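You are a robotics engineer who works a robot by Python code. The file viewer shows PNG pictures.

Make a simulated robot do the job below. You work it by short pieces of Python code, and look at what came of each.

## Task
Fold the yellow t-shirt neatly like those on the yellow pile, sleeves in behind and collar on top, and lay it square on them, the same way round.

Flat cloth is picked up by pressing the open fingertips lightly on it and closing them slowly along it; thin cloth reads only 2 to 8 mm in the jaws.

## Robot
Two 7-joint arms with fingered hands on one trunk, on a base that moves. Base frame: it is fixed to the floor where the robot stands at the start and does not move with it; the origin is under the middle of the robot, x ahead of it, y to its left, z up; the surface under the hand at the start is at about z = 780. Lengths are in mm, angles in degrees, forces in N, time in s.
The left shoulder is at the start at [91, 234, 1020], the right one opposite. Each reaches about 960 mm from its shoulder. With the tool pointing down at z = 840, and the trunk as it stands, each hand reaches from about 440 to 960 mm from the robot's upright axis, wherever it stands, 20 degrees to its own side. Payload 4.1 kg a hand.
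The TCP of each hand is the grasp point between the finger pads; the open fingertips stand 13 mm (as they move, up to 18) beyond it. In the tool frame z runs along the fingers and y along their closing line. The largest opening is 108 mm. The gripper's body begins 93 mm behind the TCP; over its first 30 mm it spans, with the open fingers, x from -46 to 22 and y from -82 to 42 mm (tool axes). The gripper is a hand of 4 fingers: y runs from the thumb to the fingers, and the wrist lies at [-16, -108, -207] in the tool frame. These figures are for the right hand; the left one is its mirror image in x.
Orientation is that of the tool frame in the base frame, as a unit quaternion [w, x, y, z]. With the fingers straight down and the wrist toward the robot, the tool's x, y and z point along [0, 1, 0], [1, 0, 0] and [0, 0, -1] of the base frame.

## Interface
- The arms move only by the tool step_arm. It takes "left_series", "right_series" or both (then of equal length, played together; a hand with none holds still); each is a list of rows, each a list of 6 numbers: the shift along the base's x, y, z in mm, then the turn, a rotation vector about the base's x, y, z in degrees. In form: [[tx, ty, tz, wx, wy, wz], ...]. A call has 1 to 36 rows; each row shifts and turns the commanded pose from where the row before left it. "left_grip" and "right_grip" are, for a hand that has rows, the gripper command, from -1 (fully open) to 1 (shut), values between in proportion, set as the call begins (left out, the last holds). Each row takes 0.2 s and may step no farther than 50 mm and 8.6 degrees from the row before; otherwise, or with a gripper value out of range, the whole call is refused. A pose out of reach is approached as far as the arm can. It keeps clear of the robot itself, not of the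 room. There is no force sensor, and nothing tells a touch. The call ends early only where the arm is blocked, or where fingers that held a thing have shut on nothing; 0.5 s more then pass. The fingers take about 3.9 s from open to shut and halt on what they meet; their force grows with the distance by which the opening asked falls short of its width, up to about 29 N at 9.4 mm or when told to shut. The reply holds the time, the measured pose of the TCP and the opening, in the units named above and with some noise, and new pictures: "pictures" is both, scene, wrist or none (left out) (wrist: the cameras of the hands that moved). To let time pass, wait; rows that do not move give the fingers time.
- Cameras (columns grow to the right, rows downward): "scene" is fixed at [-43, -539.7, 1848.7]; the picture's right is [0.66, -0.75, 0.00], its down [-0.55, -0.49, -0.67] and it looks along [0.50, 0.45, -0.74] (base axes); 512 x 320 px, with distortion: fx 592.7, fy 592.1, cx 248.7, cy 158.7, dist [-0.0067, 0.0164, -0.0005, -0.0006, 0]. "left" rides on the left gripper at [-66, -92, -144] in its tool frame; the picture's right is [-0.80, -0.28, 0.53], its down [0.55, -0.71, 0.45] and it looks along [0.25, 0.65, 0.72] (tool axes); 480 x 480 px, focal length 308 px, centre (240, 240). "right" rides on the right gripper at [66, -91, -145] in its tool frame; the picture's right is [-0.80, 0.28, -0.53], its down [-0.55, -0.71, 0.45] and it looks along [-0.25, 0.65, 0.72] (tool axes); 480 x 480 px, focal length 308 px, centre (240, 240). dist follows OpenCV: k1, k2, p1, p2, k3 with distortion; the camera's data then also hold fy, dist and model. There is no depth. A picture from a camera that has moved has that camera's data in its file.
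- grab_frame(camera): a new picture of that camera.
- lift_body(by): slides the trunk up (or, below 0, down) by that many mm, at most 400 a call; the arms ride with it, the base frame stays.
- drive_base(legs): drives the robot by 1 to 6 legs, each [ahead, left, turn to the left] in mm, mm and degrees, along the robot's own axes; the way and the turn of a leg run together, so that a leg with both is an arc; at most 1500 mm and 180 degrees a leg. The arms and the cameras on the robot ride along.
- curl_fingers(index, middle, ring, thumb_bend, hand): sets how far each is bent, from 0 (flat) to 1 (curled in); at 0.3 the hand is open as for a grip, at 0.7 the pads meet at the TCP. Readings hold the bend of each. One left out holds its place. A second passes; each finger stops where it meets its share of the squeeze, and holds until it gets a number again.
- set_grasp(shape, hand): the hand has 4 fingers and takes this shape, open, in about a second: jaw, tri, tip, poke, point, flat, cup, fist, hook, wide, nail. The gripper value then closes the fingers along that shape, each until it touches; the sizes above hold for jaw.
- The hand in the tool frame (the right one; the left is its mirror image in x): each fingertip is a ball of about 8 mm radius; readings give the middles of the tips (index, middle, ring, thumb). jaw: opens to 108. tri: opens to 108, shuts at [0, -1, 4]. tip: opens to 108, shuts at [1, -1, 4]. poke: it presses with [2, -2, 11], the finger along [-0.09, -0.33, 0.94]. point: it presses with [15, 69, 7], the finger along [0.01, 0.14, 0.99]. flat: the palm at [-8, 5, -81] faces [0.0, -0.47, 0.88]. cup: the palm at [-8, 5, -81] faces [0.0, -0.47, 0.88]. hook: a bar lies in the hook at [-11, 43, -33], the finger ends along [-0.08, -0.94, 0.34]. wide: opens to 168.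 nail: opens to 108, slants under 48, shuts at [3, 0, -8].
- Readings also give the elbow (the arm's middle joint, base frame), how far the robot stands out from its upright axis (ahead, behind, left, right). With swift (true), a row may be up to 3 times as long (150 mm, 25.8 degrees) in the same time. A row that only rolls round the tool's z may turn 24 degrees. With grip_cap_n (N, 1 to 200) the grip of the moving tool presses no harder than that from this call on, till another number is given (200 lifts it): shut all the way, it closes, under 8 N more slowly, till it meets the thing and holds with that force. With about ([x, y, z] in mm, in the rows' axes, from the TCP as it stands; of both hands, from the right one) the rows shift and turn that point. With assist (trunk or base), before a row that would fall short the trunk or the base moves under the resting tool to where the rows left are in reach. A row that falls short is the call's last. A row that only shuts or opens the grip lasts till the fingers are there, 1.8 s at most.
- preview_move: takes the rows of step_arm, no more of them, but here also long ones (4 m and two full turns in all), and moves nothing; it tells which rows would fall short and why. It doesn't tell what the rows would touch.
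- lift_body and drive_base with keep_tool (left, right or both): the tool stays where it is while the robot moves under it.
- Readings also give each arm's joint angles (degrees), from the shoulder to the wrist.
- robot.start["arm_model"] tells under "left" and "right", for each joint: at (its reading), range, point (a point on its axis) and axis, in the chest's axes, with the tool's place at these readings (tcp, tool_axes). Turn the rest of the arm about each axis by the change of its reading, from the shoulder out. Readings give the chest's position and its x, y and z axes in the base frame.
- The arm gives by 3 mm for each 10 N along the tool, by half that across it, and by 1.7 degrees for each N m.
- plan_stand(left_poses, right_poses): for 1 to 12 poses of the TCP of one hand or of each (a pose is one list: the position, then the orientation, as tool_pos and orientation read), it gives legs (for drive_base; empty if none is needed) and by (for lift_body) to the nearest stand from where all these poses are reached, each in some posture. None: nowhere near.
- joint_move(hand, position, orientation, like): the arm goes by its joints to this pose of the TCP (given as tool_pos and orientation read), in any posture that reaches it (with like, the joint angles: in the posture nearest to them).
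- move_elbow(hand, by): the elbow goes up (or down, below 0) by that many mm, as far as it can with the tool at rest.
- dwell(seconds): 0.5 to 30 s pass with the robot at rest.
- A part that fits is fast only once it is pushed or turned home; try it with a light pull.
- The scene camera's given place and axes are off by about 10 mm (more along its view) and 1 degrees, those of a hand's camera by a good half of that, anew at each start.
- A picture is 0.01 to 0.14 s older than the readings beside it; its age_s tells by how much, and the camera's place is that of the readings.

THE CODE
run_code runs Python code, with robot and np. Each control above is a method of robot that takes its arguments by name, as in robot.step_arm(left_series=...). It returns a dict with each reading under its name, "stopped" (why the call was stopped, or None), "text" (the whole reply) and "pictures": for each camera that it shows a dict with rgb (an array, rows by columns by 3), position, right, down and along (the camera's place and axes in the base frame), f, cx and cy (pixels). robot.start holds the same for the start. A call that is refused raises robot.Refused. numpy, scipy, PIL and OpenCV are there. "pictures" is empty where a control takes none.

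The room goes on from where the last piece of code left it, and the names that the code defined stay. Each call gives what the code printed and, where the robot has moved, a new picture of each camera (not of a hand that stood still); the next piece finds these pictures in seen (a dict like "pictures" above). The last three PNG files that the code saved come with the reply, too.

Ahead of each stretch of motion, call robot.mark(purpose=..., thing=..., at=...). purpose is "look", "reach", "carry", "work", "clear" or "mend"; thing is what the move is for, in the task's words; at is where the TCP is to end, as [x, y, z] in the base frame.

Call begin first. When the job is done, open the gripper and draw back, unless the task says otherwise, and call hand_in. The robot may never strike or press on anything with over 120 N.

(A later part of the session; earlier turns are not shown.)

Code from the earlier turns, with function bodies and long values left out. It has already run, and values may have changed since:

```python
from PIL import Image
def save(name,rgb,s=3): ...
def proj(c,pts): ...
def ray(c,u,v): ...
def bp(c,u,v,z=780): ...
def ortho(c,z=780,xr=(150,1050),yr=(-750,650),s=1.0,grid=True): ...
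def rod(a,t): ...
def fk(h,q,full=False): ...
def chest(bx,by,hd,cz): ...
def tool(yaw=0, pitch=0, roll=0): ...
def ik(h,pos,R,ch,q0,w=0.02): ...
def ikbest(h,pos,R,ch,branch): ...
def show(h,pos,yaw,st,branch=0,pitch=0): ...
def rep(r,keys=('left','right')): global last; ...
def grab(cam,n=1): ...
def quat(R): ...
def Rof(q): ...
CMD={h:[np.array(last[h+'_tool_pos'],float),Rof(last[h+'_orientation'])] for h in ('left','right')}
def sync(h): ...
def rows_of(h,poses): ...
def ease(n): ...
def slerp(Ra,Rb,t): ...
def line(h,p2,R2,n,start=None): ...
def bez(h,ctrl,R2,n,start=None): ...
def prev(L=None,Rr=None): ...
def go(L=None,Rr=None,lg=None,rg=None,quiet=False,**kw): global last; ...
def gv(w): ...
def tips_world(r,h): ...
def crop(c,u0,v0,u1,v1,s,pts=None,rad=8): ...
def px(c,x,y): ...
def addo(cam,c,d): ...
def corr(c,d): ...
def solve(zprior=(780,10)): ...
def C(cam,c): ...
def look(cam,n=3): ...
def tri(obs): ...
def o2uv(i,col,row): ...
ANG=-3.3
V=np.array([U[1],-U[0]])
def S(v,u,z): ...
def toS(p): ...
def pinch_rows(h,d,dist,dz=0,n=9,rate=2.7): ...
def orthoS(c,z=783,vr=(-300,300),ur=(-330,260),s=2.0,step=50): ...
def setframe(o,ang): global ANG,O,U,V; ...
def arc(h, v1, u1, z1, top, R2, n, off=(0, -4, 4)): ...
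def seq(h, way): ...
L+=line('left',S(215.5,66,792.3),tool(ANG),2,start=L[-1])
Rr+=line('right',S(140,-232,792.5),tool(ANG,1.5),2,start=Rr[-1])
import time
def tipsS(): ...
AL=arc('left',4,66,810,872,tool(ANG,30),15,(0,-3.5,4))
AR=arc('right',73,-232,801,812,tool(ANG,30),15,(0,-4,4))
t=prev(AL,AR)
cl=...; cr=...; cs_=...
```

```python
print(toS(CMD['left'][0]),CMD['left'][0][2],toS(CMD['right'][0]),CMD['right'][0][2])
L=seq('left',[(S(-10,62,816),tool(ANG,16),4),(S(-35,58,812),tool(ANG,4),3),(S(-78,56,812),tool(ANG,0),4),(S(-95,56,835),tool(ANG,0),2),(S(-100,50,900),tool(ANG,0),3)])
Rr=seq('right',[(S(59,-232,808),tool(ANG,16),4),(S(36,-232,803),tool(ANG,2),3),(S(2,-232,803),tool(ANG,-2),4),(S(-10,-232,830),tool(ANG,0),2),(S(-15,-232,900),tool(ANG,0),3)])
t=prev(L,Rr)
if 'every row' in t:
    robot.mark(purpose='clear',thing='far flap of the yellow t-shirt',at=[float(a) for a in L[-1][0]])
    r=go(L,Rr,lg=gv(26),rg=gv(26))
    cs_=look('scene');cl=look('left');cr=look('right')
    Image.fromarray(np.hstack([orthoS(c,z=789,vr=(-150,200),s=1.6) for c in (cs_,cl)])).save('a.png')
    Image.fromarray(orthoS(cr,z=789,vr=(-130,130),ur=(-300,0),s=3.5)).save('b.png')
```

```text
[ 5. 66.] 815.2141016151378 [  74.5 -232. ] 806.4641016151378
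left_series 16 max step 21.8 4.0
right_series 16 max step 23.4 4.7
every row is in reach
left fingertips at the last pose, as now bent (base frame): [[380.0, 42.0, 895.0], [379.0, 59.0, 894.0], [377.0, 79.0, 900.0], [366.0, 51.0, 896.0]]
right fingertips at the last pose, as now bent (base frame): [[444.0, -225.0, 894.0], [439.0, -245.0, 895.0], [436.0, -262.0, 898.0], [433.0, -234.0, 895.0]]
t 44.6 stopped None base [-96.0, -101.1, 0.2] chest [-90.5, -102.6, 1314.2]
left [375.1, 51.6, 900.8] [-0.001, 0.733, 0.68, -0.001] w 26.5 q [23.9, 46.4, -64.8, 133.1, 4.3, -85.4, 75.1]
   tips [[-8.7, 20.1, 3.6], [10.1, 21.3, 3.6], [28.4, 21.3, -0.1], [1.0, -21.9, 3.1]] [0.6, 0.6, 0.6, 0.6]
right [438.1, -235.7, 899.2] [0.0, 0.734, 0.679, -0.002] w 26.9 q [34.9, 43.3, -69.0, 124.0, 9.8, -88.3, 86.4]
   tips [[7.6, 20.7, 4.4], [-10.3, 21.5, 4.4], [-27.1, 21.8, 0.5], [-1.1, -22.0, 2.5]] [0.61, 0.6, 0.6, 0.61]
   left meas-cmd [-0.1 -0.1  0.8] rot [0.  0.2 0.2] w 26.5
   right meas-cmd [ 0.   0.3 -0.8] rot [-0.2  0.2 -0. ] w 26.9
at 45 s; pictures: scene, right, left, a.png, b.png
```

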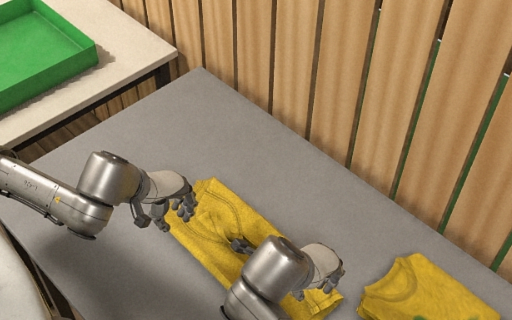

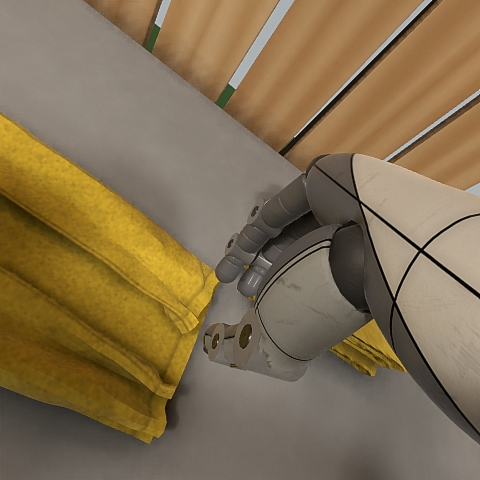

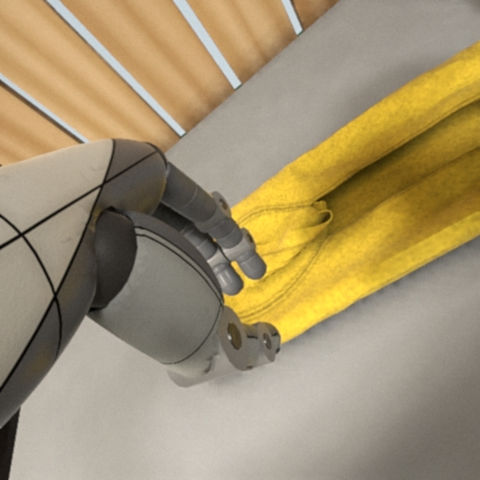

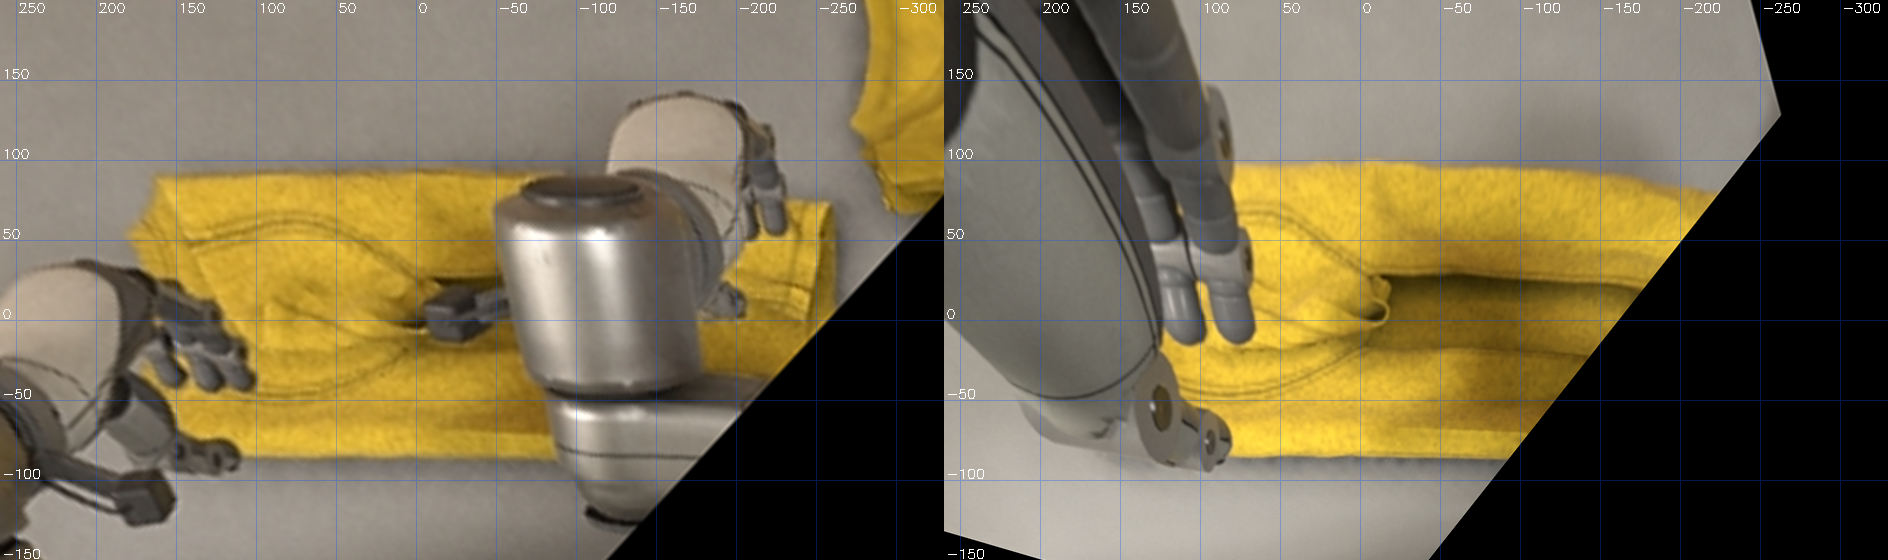

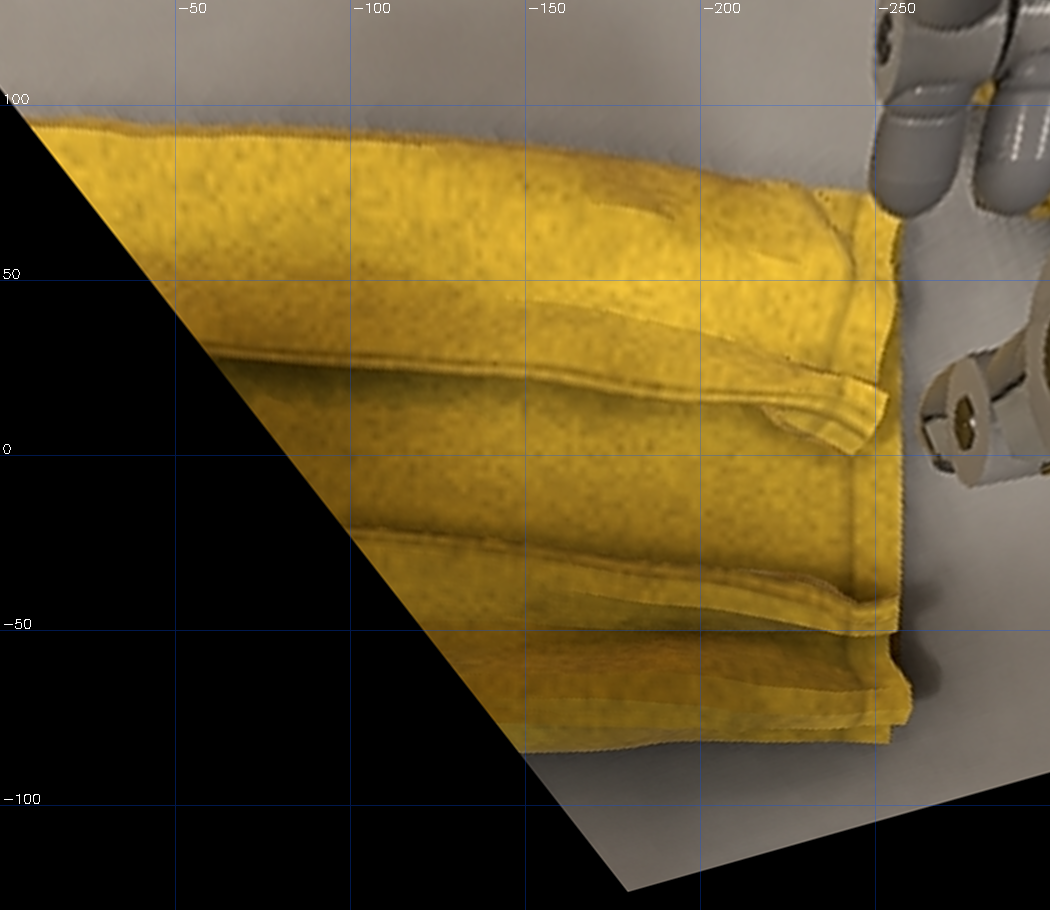

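```python
Image.fromarray(crop(cl,200,130,420,350,5)).save('a.png')
Image.fromarray(crop(cr,0,200,260,460,4)).save('b.png')
def evalst(st,LP,RP,verbose=False):
    ch=chest(*st);worst=99;out=[]
    for h,ps,q in (('left',LP,np.array([30,20,-60,100,10,-90,110.])),('right',RP,np.array([40,40,-55,90,80,-55,-45.]))):
        for p,R in ps:
            q,e,m=ik(h,p,R,ch,q,w=0.002);sc=min(m.min(),q[3]-15)-2*e;worst=min(worst,sc);out.append(f"{h[0]} {sc:.0f}(j{m.argmin()+1})")
            if verbose: print(h,np.round(p),np.round(q),round(e,1))
    return round(worst),out
yl,yr=ANG+90-22,ANG+90+22
LP=[(S(-62,-232,795),tool(yl)),(S(-62,-40,975),tool(yl,-12)),(S(-62,135,812),tool(yl,-22)),(S(-65,135,800),tool(yl,-8)),(S(-65,20,1040),tool(yl,0))]
RP=[(S(56,-232,795),tool(yr)),(S(56,-40,975),tool(yr,-12)),(S(56,135,812),tool(yr,-22)),(S(68,135,800),tool(yr,-8)),(S(68,20,1040),tool(yr,0))]
t0=time.time()
for st in [(-96,-101,0,1314),(-96,-250,20,1314),(-60,-250,20,1314),(-60,-250,35,1314),(-60,-330,35,1314),(-30,-330,45,1314),(-60,-200,35,1314),(-60,-330,45,1280)]:
    print(st,evalst(st,LP,RP))
print(time.time()-t0)
```

```text
(-96, -101, 0, 1314) (-54, ['l 8(j7)', 'l 2(j7)', 'l 29(j6)', 'l 14(j6)', 'l -8(j6)', 'r 49(j6)', 'r 48(j6)', 'r -53(j2)', 'r -54(j2)', 'r 43(j2)'])
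(-96, -250, 20, 1314) (-72, ['l 8(j6)', 'l 21(j7)', 'l 38(j6)', 'l 28(j6)', 'l 19(j7)', 'r 52(j4)', 'r 49(j6)', 'r -72(j2)', 'r -63(j2)', 'r 47(j6)'])
(-60, -250, 20, 1314) (-42, ['l 4(j6)', 'l 17(j7)', 'l 37(j6)', 'l 26(j6)', 'l 13(j4)', 'r 45(j4)', 'r 47(j4)', 'r -42(j2)', 'r -30(j2)', 'r 53(j6)'])
(-60, -250, 35, 1314) (3, ['l 3(j2)', 'l 21(j6)', 'l 38(j6)', 'l 29(j6)', 'l 22(j6)', 'r 35(j4)', 'r 33(j4)', 'r 36(j2)', 'r 41(j2)', 'r 38(j4)'])
(-60, -330, 35, 1314) (-39, ['l 8(j6)', 'l 20(j6)', 'l 43(j6)', 'l 36(j6)', 'l 23(j6)', 'r 38(j4)', 'r 44(j4)', 'r -39(j4)', 'r -22(j4)', 'r 50(j4)'])
(-30, -330, 45, 1314) (7, ['l 7(j2)', 'l 24(j6)', 'l 43(j6)', 'l 37(j6)', 'l 18(j6)', 'r 29(j4)', 'r 30(j4)', 'r 34(j2)', 'r 42(j2)', 'r 35(j4)'])
(-60, -200, 35, 1314) (-44, ['l -44(j2)', 'l 21(j7)', 'l 36(j6)', 'l 26(j6)', 'l 18(j7)', 'r 34(j4)', 'r 27(j4)', 'r 47(j2)', 'r 50(j2)', 'r 32(j4)'])
(-60, -330, 45, 1280) (7, ['l 7(j2)', 'l 28(j6)', 'l 42(j2)', 'l 37(j6)', 'l 26(j6)', 'r 29(j4)', 'r 33(j4)', 'r 32(j2)', 'r 40(j2)', 'r 39(j4)'])
4.444175481796265
at 45 s; pictures: a.png, b.png
```

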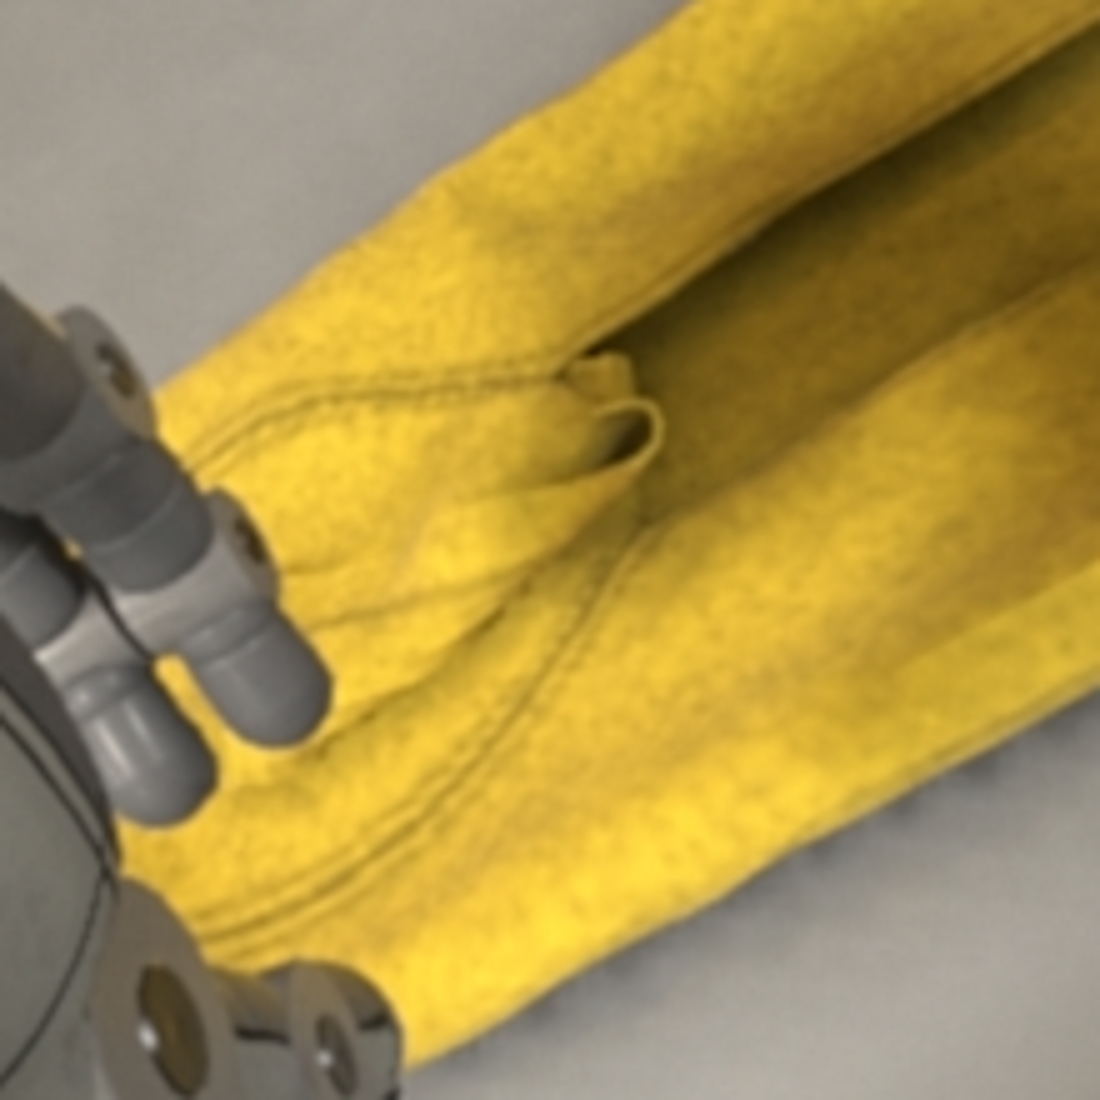

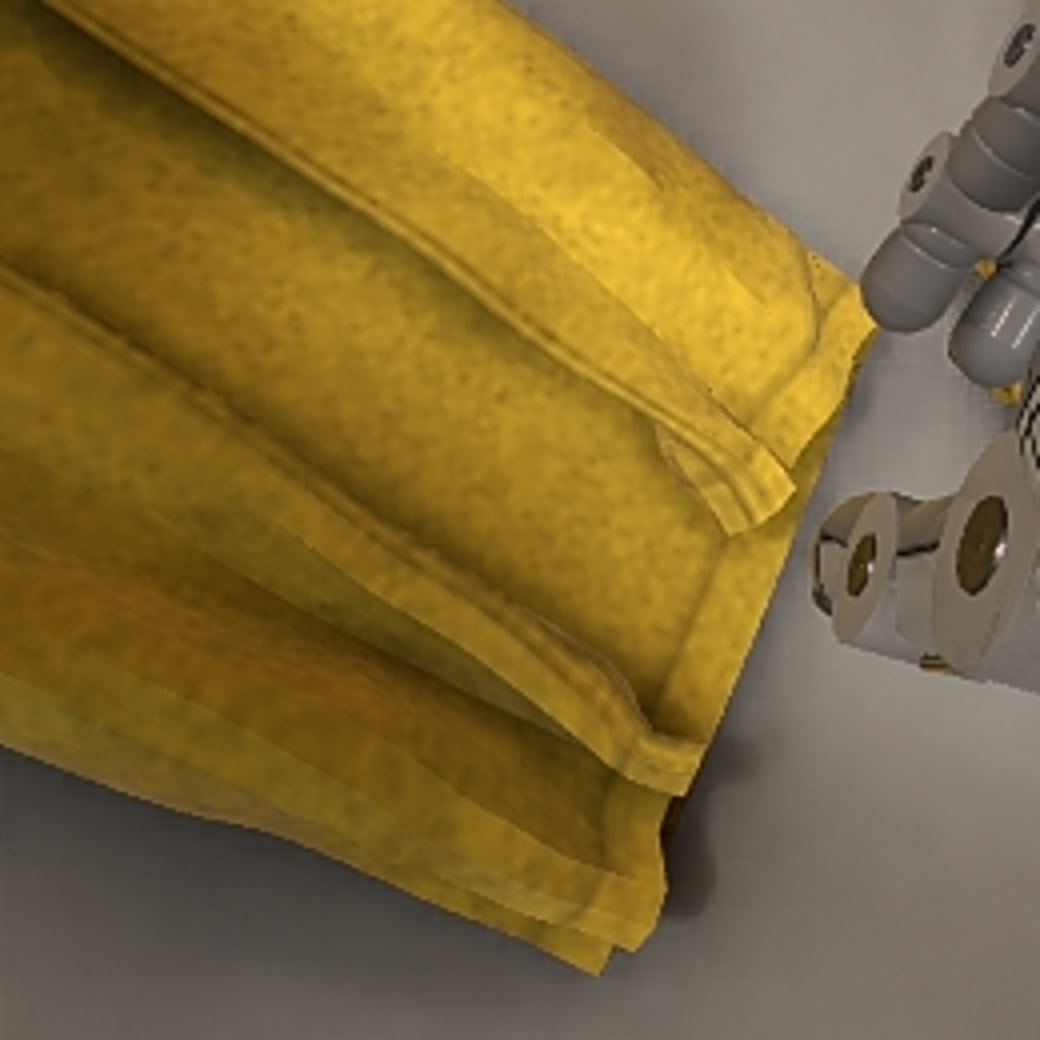

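```python
yl,yr=ANG+90-36,ANG+90+14
yl2,yr2=ANG+90-20,ANG+90+18
LP=[(S(-58,-232,795),tool(yl)),(S(-58,-40,975),tool(yl+8,-12)),(S(-58,135,812),tool(yl2,-22)),(S(-65,135,800),tool(yl2,-8)),(S(-65,20,1040),tool(yl2,0))]
RP=[(S(52,-232,795),tool(yr)),(S(52,-40,975),tool(yr,-12)),(S(52,135,812),tool(yr2,-22)),(S(68,135,800),tool(yr2,-8)),(S(68,20,1040),tool(yr2,0))]
res=[]
for x in (-90,-50):
  for y in (-220,-270,-320):
    for hd in (30,38,46):
        st=(x,y,hd,1314);res.append((evalst(st,LP,RP),st))
for r_ in sorted(res,key=lambda a:-a[0][0])[:6]: print(r_)
def evalst2(st,LP,RP):
    ch=chest(*st);worst=99;out=[]
    for h,ps,q in (('left',LP,np.array([40,40,-55,90,80,-55,-45.])),('right',RP,np.array([30,20,-60,100,10,-90,110.]))):
        for p,R in ps:
            q,e,m=ik(h,p,R,ch,q,w=0.002);sc=min(m.min(),q[3]-15)-2*e;worst=min(worst,sc);out.append(f"{h[0]} {sc:.0f}(j{m.argmin()+1})")
    return round(worst),out
LP4=[([652,-510,1040],tool(yl2-180,0)),([658,-420,990],tool(yl2-180,15)),([665,-335,860],tool(yl2-180,28)),([668,-280,860],tool(yl2-180,0))]
RP4=[([519,-500,1040],tool(yr2-180,0)),([525,-410,990],tool(yr2-180,15)),([532,-325,860],tool(yr2-180,28)),([535,-270,860],tool(yr2-180,0))]
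res=[]
for x in (-50,):
  for y in (-100,-180,-270):
    for hd in (-10,-20,-30,-40):
        st=(x,y,hd,1314);res.append((evalst2(st,LP4,RP4),st))
for r_ in sorted(res,key=lambda a:-a[0][0])[:8]: print(r_)
print(last['stands out'])
```

```text
((10, ['l 10(j6)', 'l 25(j4)', 'l 38(j6)', 'l 28(j6)', 'l 19(j7)', 'r 34(j4)', 'r 36(j4)', 'r 10(j2)', 'r 27(j2)', 'r 42(j4)']), (-50, -270, 30, 1314))
((7, ['l 7(j2)', 'l 19(j6)', 'l 38(j2)', 'l 37(j2)', 'l 19(j6)', 'r 29(j4)', 'r 29(j4)', 'r 37(j2)', 'r 43(j2)', 'r 34(j4)']), (-50, -320, 46, 1314))
((5, ['l 5(j2)', 'l 21(j6)', 'l 37(j6)', 'l 27(j6)', 'l 19(j7)', 'r 39(j4)', 'r 37(j4)', 'r 26(j2)', 'r 31(j2)', 'r 43(j4)']), (-90, -220, 30, 1314))
((4, ['l 4(j2)', 'l 22(j6)', 'l 41(j6)', 'l 34(j6)', 'l 26(j6)', 'r 36(j4)', 'r 36(j4)', 'r 24(j2)', 'r 31(j2)', 'r 42(j4)']), (-90, -270, 38, 1314))
((4, ['l 4(j2)', 'l 22(j6)', 'l 30(j2)', 'l 31(j2)', 'l 16(j6)', 'r 34(j4)', 'r 35(j4)', 'r 20(j4)', 'r 30(j4)', 'r 42(j4)']), (-90, -320, 46, 1314))
((-2, ['l -2(j2)', 'l 26(j6)', 'l 36(j2)', 'l 34(j6)', 'l 25(j6)', 'r 27(j4)', 'r 23(j4)', 'r 53(j2)', 'r 56(j2)', 'r 28(j4)']), (-50, -270, 46, 1314))
((-17, ['l 42(j6)', 'l 45(j6)', 'l 30(j6)', 'l 45(j6)', 'r 2(j6)', 'r 2(j6)', 'r -17(j2)', 'r 7(j2)']), (-50, -180, -30, 1314))
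((-27, ['l 38(j6)', 'l 50(j6)', 'l 37(j6)', 'l 46(j6)', 'r 5(j6)', 'r 19(j6)', 'r -27(j2)', 'r 3(j2)']), (-50, -100, -40, 1314))
((-27, ['l 42(j6)', 'l 40(j6)', 'l 5(j4)', 'l 29(j6)', 'r 15(j7)', 'r 8(j7)', 'r -27(j2)', 'r 6(j2)']), (-50, -270, -20, 1314))
((-28, ['l -3(j4)', 'l -28(j4)', 'l -16(j4)', 'l 34(j6)', 'r 22(j7)', 'r 9(j7)', 'r 2(j6)', 'r 18(j7)']), (-50, -180, -20, 1314))
((-34, ['l -10(j4)', 'l -34(j4)', 'l 1(j4)', 'l 39(j6)', 'r 18(j6)', 'r 19(j6)', 'r 6(j6)', 'r 18(j2)']), (-50, -100, -30, 1314))
((-41, ['l 4(j4)', 'l -17(j4)', 'l -41(j4)', 'l 32(j6)', 'r 9(j7)', 'r 2(j7)', 'r 3(j6)', 'r 10(j7)']), (-50, -270, -10, 1314))
((-65, ['l -60(j2)', 'l -19(j4)', 'l -65(j4)', 'l 2(j4)', 'r 18(j7)', 'r 2(j7)', 'r 4(j7)', 'r 9(j7)']), (-50, -180, -10, 1314))
((-68, ['l -68(j4)', 'l -12(j4)', 'l -47(j4)', 'l 24(j4)', 'r 21(j6)', 'r 14(j7)', 'r 4(j6)', 'r 19(j6)']), (-50, -100, -20, 1314))
[590.0, 290.0, 560.0, 530.0]
at 45 s; pictures: none, as the robot has not moved
```

```python
def leg_to(x,y,hd):
    bx,by,bh=last['robot x, y, heading'];d=hd-bh;a=np.radians(bh+d/2)
    dx,dy=x-bx,y-by;k=np.sinc(np.radians(d/2)/np.pi)
    return [float((dx*np.cos(a)+dy*np.sin(a))/k),float((-dx*np.sin(a)+dy*np.cos(a))/k),float(d)]
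lg_=leg_to(-50,-275,34);print(lg_)
robot.mark(purpose='reach',thing='hem of the yellow t-shirt',at=[float(a) for a in S(-58,-232,795)])
r=robot.drive_base(legs=[lg_]);rep(r);sync('left');sync('right')
cs_=look('scene');cl=look('left');cr=look('right')
Image.fromarray(np.hstack([orthoS(c,z=789,vr=(-150,200),s=1.6) for c in (cs_,cl)])).save('a.png')
```

```text
[-7.2721240762545785, -182.3712172916628, 33.8]
t 46.8 stopped None base [-52.2, -278.1, 33.1] chest [-46.1, -274.5, 1314.2]
left [260.9, 107.8, 900.4] [0.0, 0.511, 0.86, -0.001] w 26.5 q [23.9, 46.4, -64.8, 133.1, 4.3, -85.4, 75.1]
   tips [[-8.7, 20.1, 3.6], [10.1, 21.3, 3.6], [28.4, 21.3, -0.1], [1.0, -21.9, 3.1]] [0.6, 0.6, 0.6, 0.6]
right [470.1, -98.9, 899.6] [0.001, 0.511, 0.86, -0.002] w 26.9 q [34.9, 43.3, -69.0, 124.0, 9.9, -88.3, 86.4]
   tips [[7.6, 20.7, 4.4], [-10.3, 21.5, 4.4], [-27.1, 21.8, 0.5], [-1.1, -22.0, 2.5]] [0.61, 0.6, 0.6, 0.61]
at 47 s; pictures: scene, right, left, a.png
```

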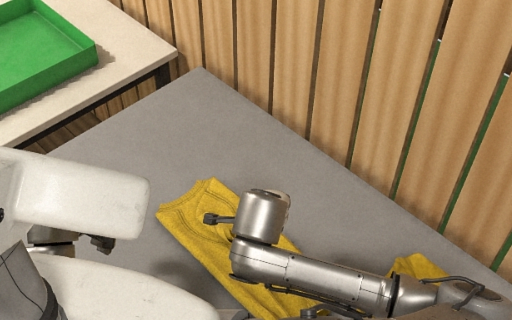

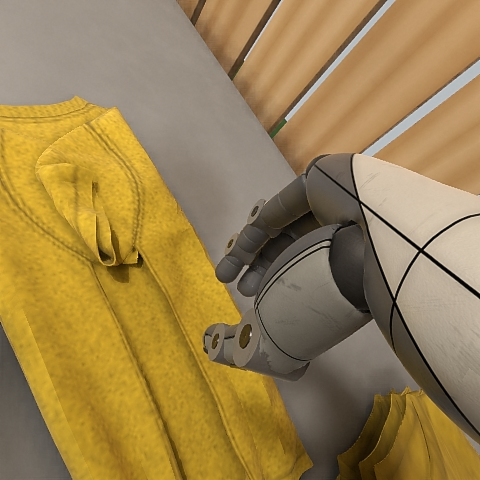

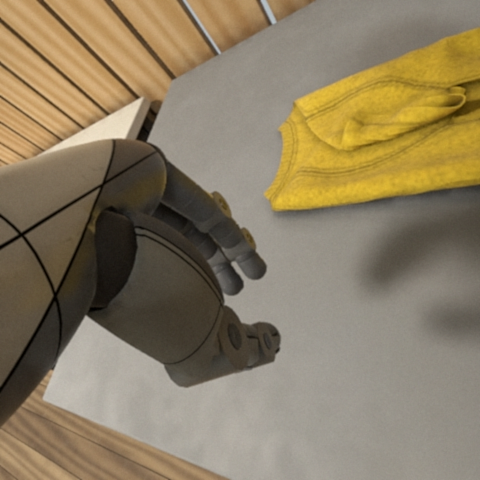

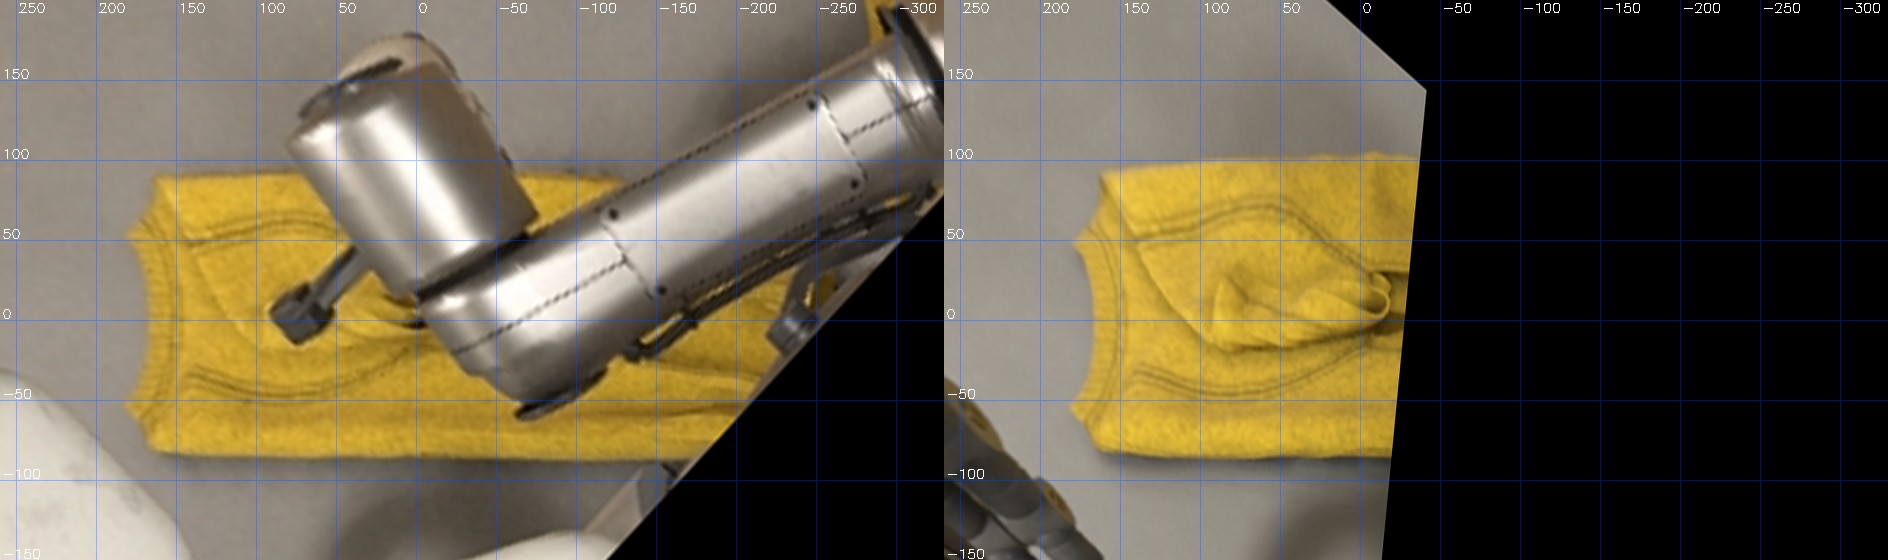

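```python
Image.fromarray(np.hstack([crop(cl,290,20,480,200,5),crop(cr,0,100,190,280,5)])).save('a.png')
Image.fromarray(np.hstack([orthoS(c,z=800,vr=(-110,120),ur=(-60,200),s=3.5) for c in (cl,cr)])).save('b.png')
```

```text
at 47 s; pictures: a.png, b.png
```

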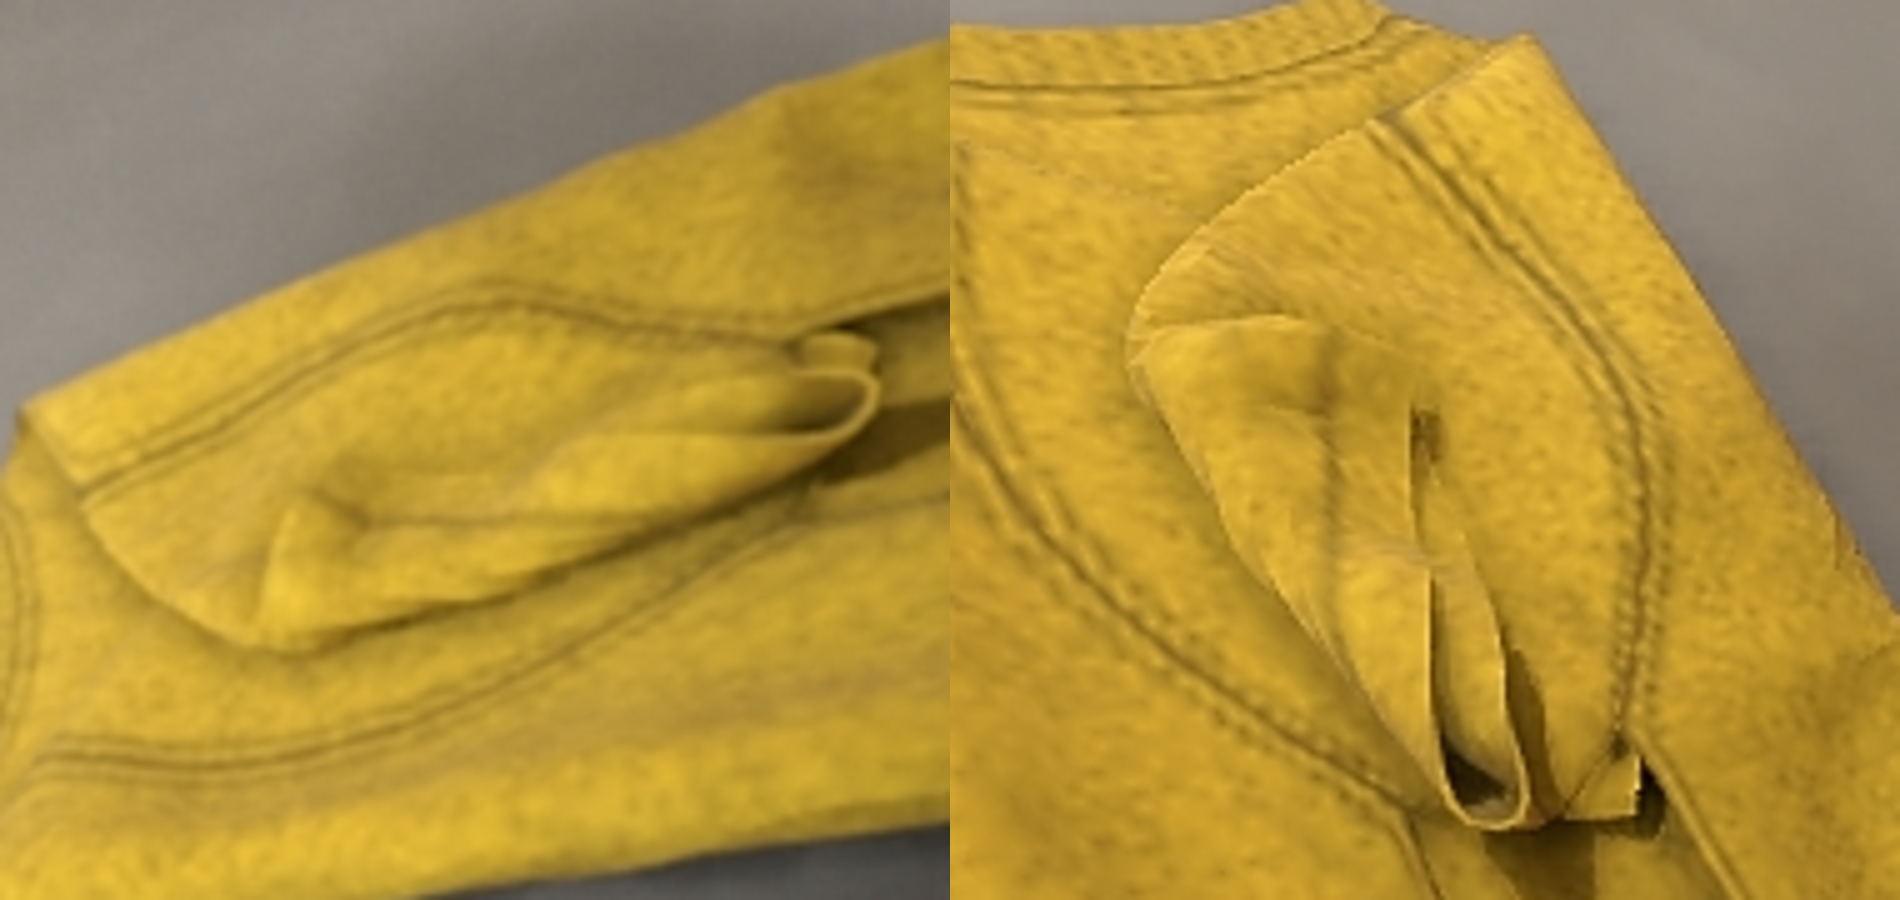

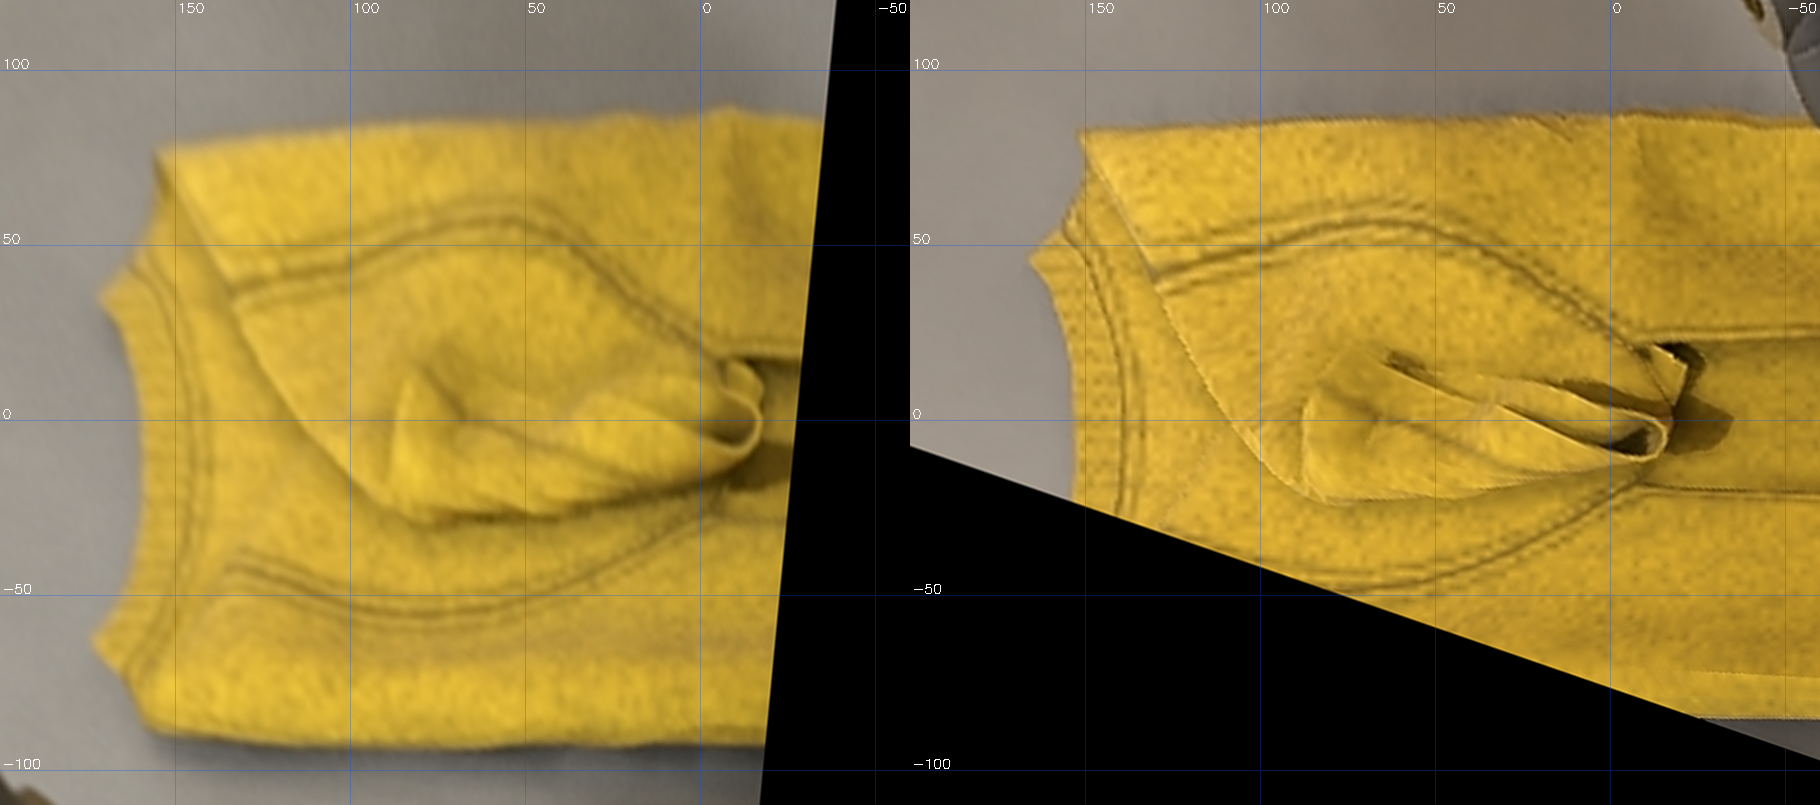

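```python
yl,yr=ANG+54,ANG+96
L=bez('left',[S(-100,-120,900),S(-60,-228,880),S(-60,-228,825)],tool(yl),14)
Rr=bez('right',[S(60,-200,900),S(60,-224,880),S(60,-224,825)],tool(yr,1.5),14)
L2=line('left',S(-60,-228,794),tool(yl),3,start=L[-1]);R2=line('right',S(60,-224,794.5),tool(yr,1.5),3,start=Rr[-1])
t=prev(L+L2,Rr+R2)
```

```text
left_series 17 max step 34.5 1.9
right_series 17 max step 16.5 5.6
every row is in reach
left fingertips at the last pose, as now bent (base frame): [[414.0, -219.0, 790.0], [400.0, -207.0, 790.0], [386.0, -195.0, 794.0], [379.0, -245.0, 791.0]]
right fingertips at the last pose, as now bent (base frame): [[505.0, -213.0, 791.0], [523.0, -213.0, 791.0], [540.0, -213.0, 795.0], [516.0, -256.0, 791.0]]
at 47 s; pictures: scene
```

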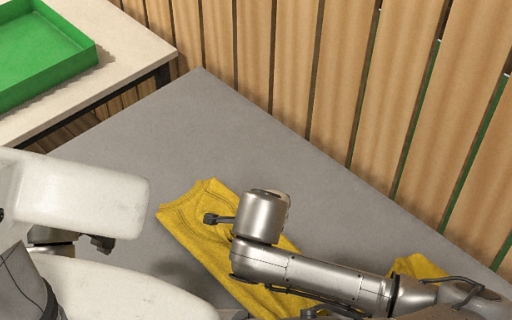

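```python
yl2,yr2=ANG+70,ANG+106
Lx=[L[4],L[9],L[-1],L2[-1],(S(-46,-209,794),tool(yl)),(S(-48,-160,900),tool(yl+3,-4)),(S(-50,-40,950),tool(yl+8,-12)),(S(-52,80,900),tool(yl+12,-20)),(S(-52,120,820),tool(yl2,-25)),(S(-52,190,820),tool(yl2,0)),(S(-65,135,800),tool(yl2,-8)),(S(-65,90,920),tool(yl2,0)),(S(-65,20,1020),tool(yl2,0))]
Rx=[Rr[4],Rr[9],Rr[-1],R2[-1],(S(57.5,-200,794),tool(yr)),(S(57,-155,900),tool(yr+2,-4)),(S(56,-35,950),tool(yr+4,-12)),(S(54,80,900),tool(yr+8,-20)),(S(54,120,820),tool(yr2,-25)),(S(54,190,820),tool(yr2,0)),(S(68,135,800),tool(yr2,-8)),(S(68,90,920),tool(yr2,0)),(S(68,20,1020),tool(yr2,0))]
t=prev(Lx,Rx)
```

```text
left_series 13 max step 168.1 25.0
right_series 13 max step 130.0 27.3
left hand would fall short: row 8, 13 (row 8: the arm would meet the other arm; short by 14.0 mm and 1.0 degrees; another posture of the arm reaches the last pose; with assist the robot looks for a place from which the rows are in reach)
left fingertips at the last pose, as now bent (base frame): [[425.0, 34.0, 1016.0], [408.0, 42.0, 1016.0], [391.0, 49.0, 1020.0], [398.0, -1.0, 1017.0]]
right fingertips at the last pose, as now bent (base frame): [[529.0, 27.0, 1016.0], [546.0, 31.0, 1016.0], [563.0, 34.0, 1020.0], [546.0, -13.0, 1017.0]]
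at 47 s; pictures: scene
```

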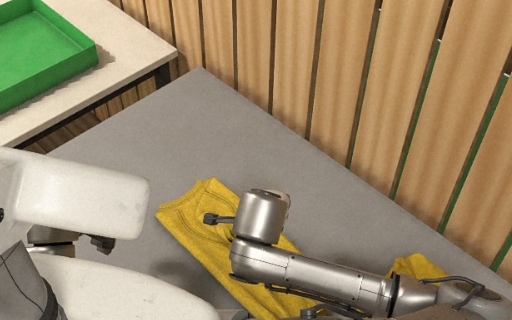

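```python
def tv(R,th): return rod([V[0],V[1],0],np.radians(th))@R
robot.mark(purpose='reach',thing='hem corners of the yellow t-shirt',at=[float(a) for a in L2[-1][0]])
r=go(L,Rr,lg=gv(44),rg=gv(44));tipsS()
cl=look('left');cr=look('right')
Image.fromarray(np.hstack([orthoS(c,z=789,vr=(-120,120),ur=(-310,-70),s=3.5) for c in (cl,cr)])).save('a.png')
```

```text
t 50.6 stopped None base [-52.2, -278.2, 33.0] chest [-43.6, -278.3, 1313.8]
left [393.7, -229.9, 825.2] [-0.001, 0.345, 0.938, -0.001] w 43.2 q [43.4, -8.6, -92.3, 87.4, 9.2, -108.3, 118.8]
   tips [[-8.6, 29.4, 3.8], [9.6, 29.7, 4.1], [27.7, 29.7, 0.1], [2.4, -30.0, 3.5]] [0.54, 0.53, 0.54, 0.54]
right [514.4, -234.4, 824.3] [-0.002, -0.013, 1.0, 0.012] w 43.5 q [44.8, 72.0, -93.3, 113.6, 35.5, -12.8, 24.3]
   tips [[9.8, 29.8, 4.0], [-9.7, 29.2, 5.0], [-27.5, 29.6, -0.3], [-2.7, -30.9, 2.8]] [0.54, 0.54, 0.54, 0.54]
   left meas-cmd [ 0.2 -1.4  0.2] rot [-0.1  0.1  0.1] w 43.2
   right meas-cmd [ 0.9 -0.6 -0.7] rot [-0.1  0.2 -0.1] w 43.5
left [[-35.5, -210.6, 821.3], [-50.0, -199.7, 821.0], [-64.7, -189.1, 825.1], [-79.3, -252.2, 821.8]]
right [[48.1, -195.8, 821.1], [67.6, -194.3, 820.0], [85.3, -192.2, 825.2], [66.9, -254.9, 820.7]]
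at 51 s; pictures: scene, right, left, a.png
```

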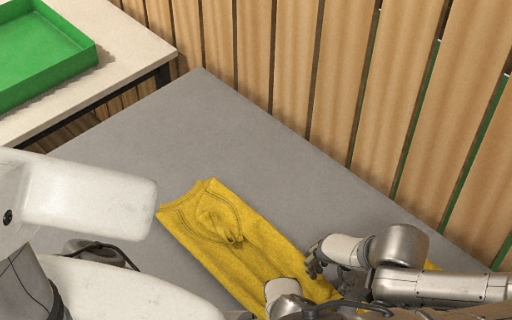

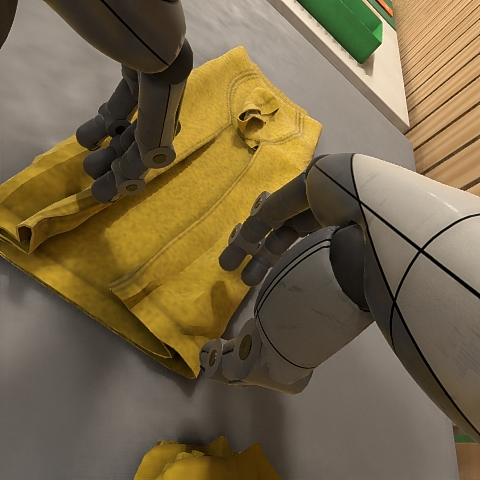

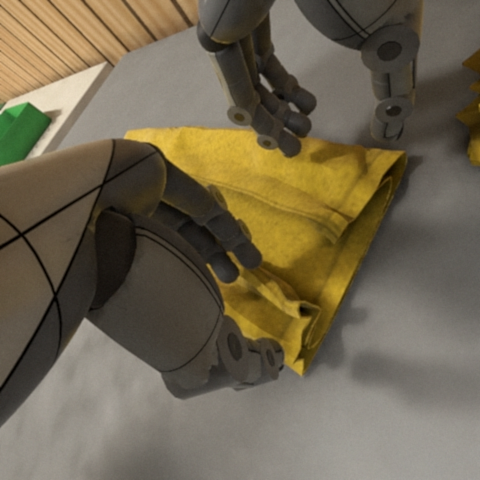

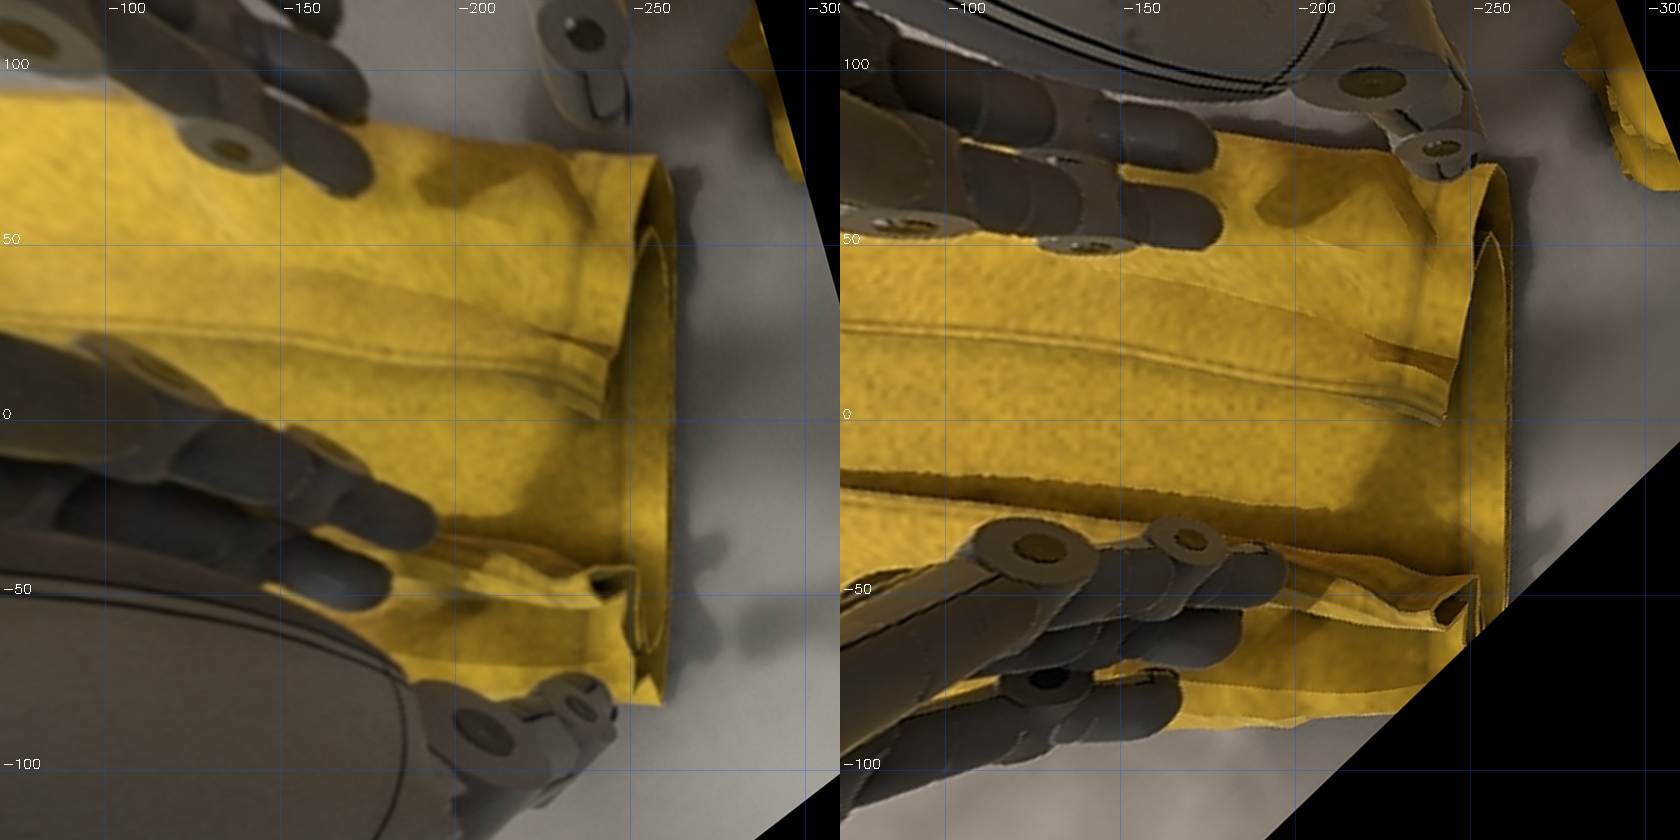

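```python
L2=line('left',S(-57,-227,794),tool(yl),4);R2=line('right',S(56,-223,794.5),tool(yr,1.0),4)
t=prev(L2,R2)
if 'every row' in t:
    r=go(L2,R2);tipsS()
```

```text
left_series 4 max step 9.3 0.0
right_series 4 max step 9.1 0.1
every row is in reach
left fingertips at the last pose, as now bent (base frame): [[422.0, -212.0, 790.0], [409.0, -200.0, 790.0], [395.0, -187.0, 794.0], [376.0, -250.0, 791.0]]
right fingertips at the last pose, as now bent (base frame): [[500.0, -203.0, 791.0], [519.0, -204.0, 791.0], [536.0, -202.0, 795.0], [514.0, -264.0, 790.0]]
t 51.9 stopped None base [-52.2, -278.2, 33.0] chest [-44.6, -278.4, 1314.4]
left [396.2, -228.4, 795.6] [-0.001, 0.345, 0.938, 0.001] w 43.9 q [47.9, -8.6, -98.6, 84.0, 15.7, -103.0, 125.9]
   tips [[-8.6, 29.4, 3.8], [10.4, 30.2, 4.0], [27.7, 29.7, 0.1], [2.4, -30.0, 3.5]] [0.54, 0.54, 0.54, 0.54]
right [510.2, -232.3, 795.5] [0.001, -0.013, 1.0, 0.011] w 43.5 q [41.0, 68.7, -91.3, 109.8, 33.1, -12.6, 24.2]
   tips [[9.8, 29.8, 4.0], [-9.7, 29.2, 5.0], [-27.5, 29.6, -0.3], [-2.7, -30.9, 2.8]] [0.54, 0.54, 0.54, 0.55]
   left meas-cmd [-0.4 -0.6  1.6] rot [0.1 0.1 0.1] w 43.9
   right meas-cmd [0.7 0.2 1. ] rot [ 0.3 -0.1 -0.1] w 43.5
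left [[-33.1, -208.9, 791.8], [-48.0, -197.1, 791.7], [-62.3, -187.4, 795.6], [-76.9, -250.5, 792.1]]
right [[43.8, -194.0, 792.1], [63.3, -192.6, 791.2], [80.9, -190.4, 796.5], [62.5, -253.1, 792.0]]
at 52 s; pictures: scene, right, left
```

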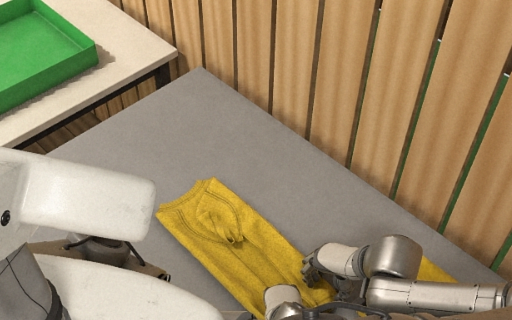

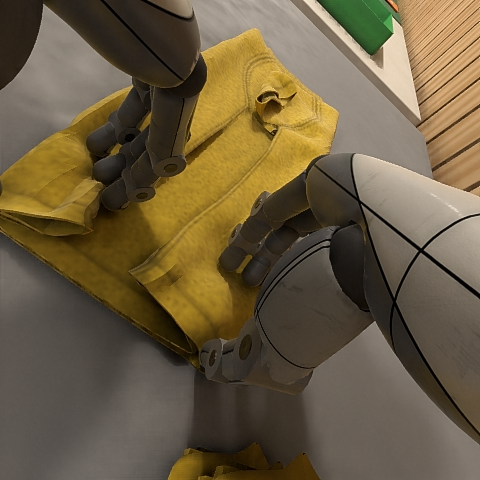

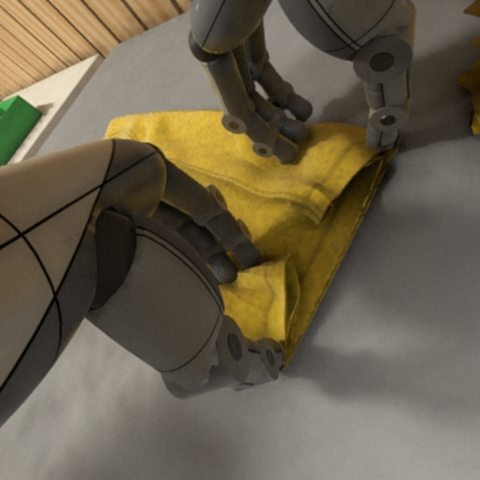

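```python
dl=tool(yl)[:,1];dr=tool(yr)[:,1]
r=go(pinch_rows('left',dl,21,-0.5,n=8,rate=3.6),pinch_rows('right',dr,22,-1.0,n=8,rate=3.6),lg=1,rg=1);tipsS()
cs_=look('scene');cl=look('left');cr=look('right')
Image.fromarray(np.hstack([crop(cl,190,90,420,380,4),crop(cr,40,90,270,380,4)])).save('a.png')
Image.fromarray(orthoS(cs_,z=787,vr=(-150,200),s=2)).save('b.png')
```

```text
t 54.0 stopped None base [-52.2, -278.2, 33.1] chest [-45.0, -278.0, 1314.3]
left [410.8, -212.1, 796.3] [-0.001, 0.345, 0.938, 0.0] w 0.0 q [48.9, -7.4, -97.2, 83.1, 16.0, -101.1, 124.3]
   tips [[-10.2, 3.2, 5.1], [10.0, 5.7, 5.3], [28.1, 1.9, 0.5], [-0.4, -15.2, 5.3]] [0.7, 0.7, 0.71, 0.7]
right [509.6, -209.3, 796.8] [0.001, -0.013, 1.0, 0.011] w 0.0 q [42.3, 66.3, -91.0, 109.1, 33.6, -14.5, 24.9]
   tips [[9.3, 4.1, 4.9], [-9.6, 5.1, 5.0], [-27.0, 0.5, 0.1], [0.0, -13.1, 4.9]] [0.69, 0.7, 0.71, 0.7]
   left meas-cmd [ 0.6 -0.3  2.8] rot [0.  0.1 0.1] w 0.0
   right meas-cmd [0.7 1.2 3.3] rot [ 0.3 -0.1 -0.1] w 0.0
left [[-33.9, -213.7, 791.2], [-48.8, -199.8, 791.0], [-65.7, -192.3, 795.9], [-52.6, -222.8, 791.0]]
right [[44.6, -196.6, 792.0], [63.3, -193.7, 791.9], [81.1, -196.5, 796.8], [55.6, -212.7, 791.6]]
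at 55 s; pictures: scene, right, left, a.png, b.png
```

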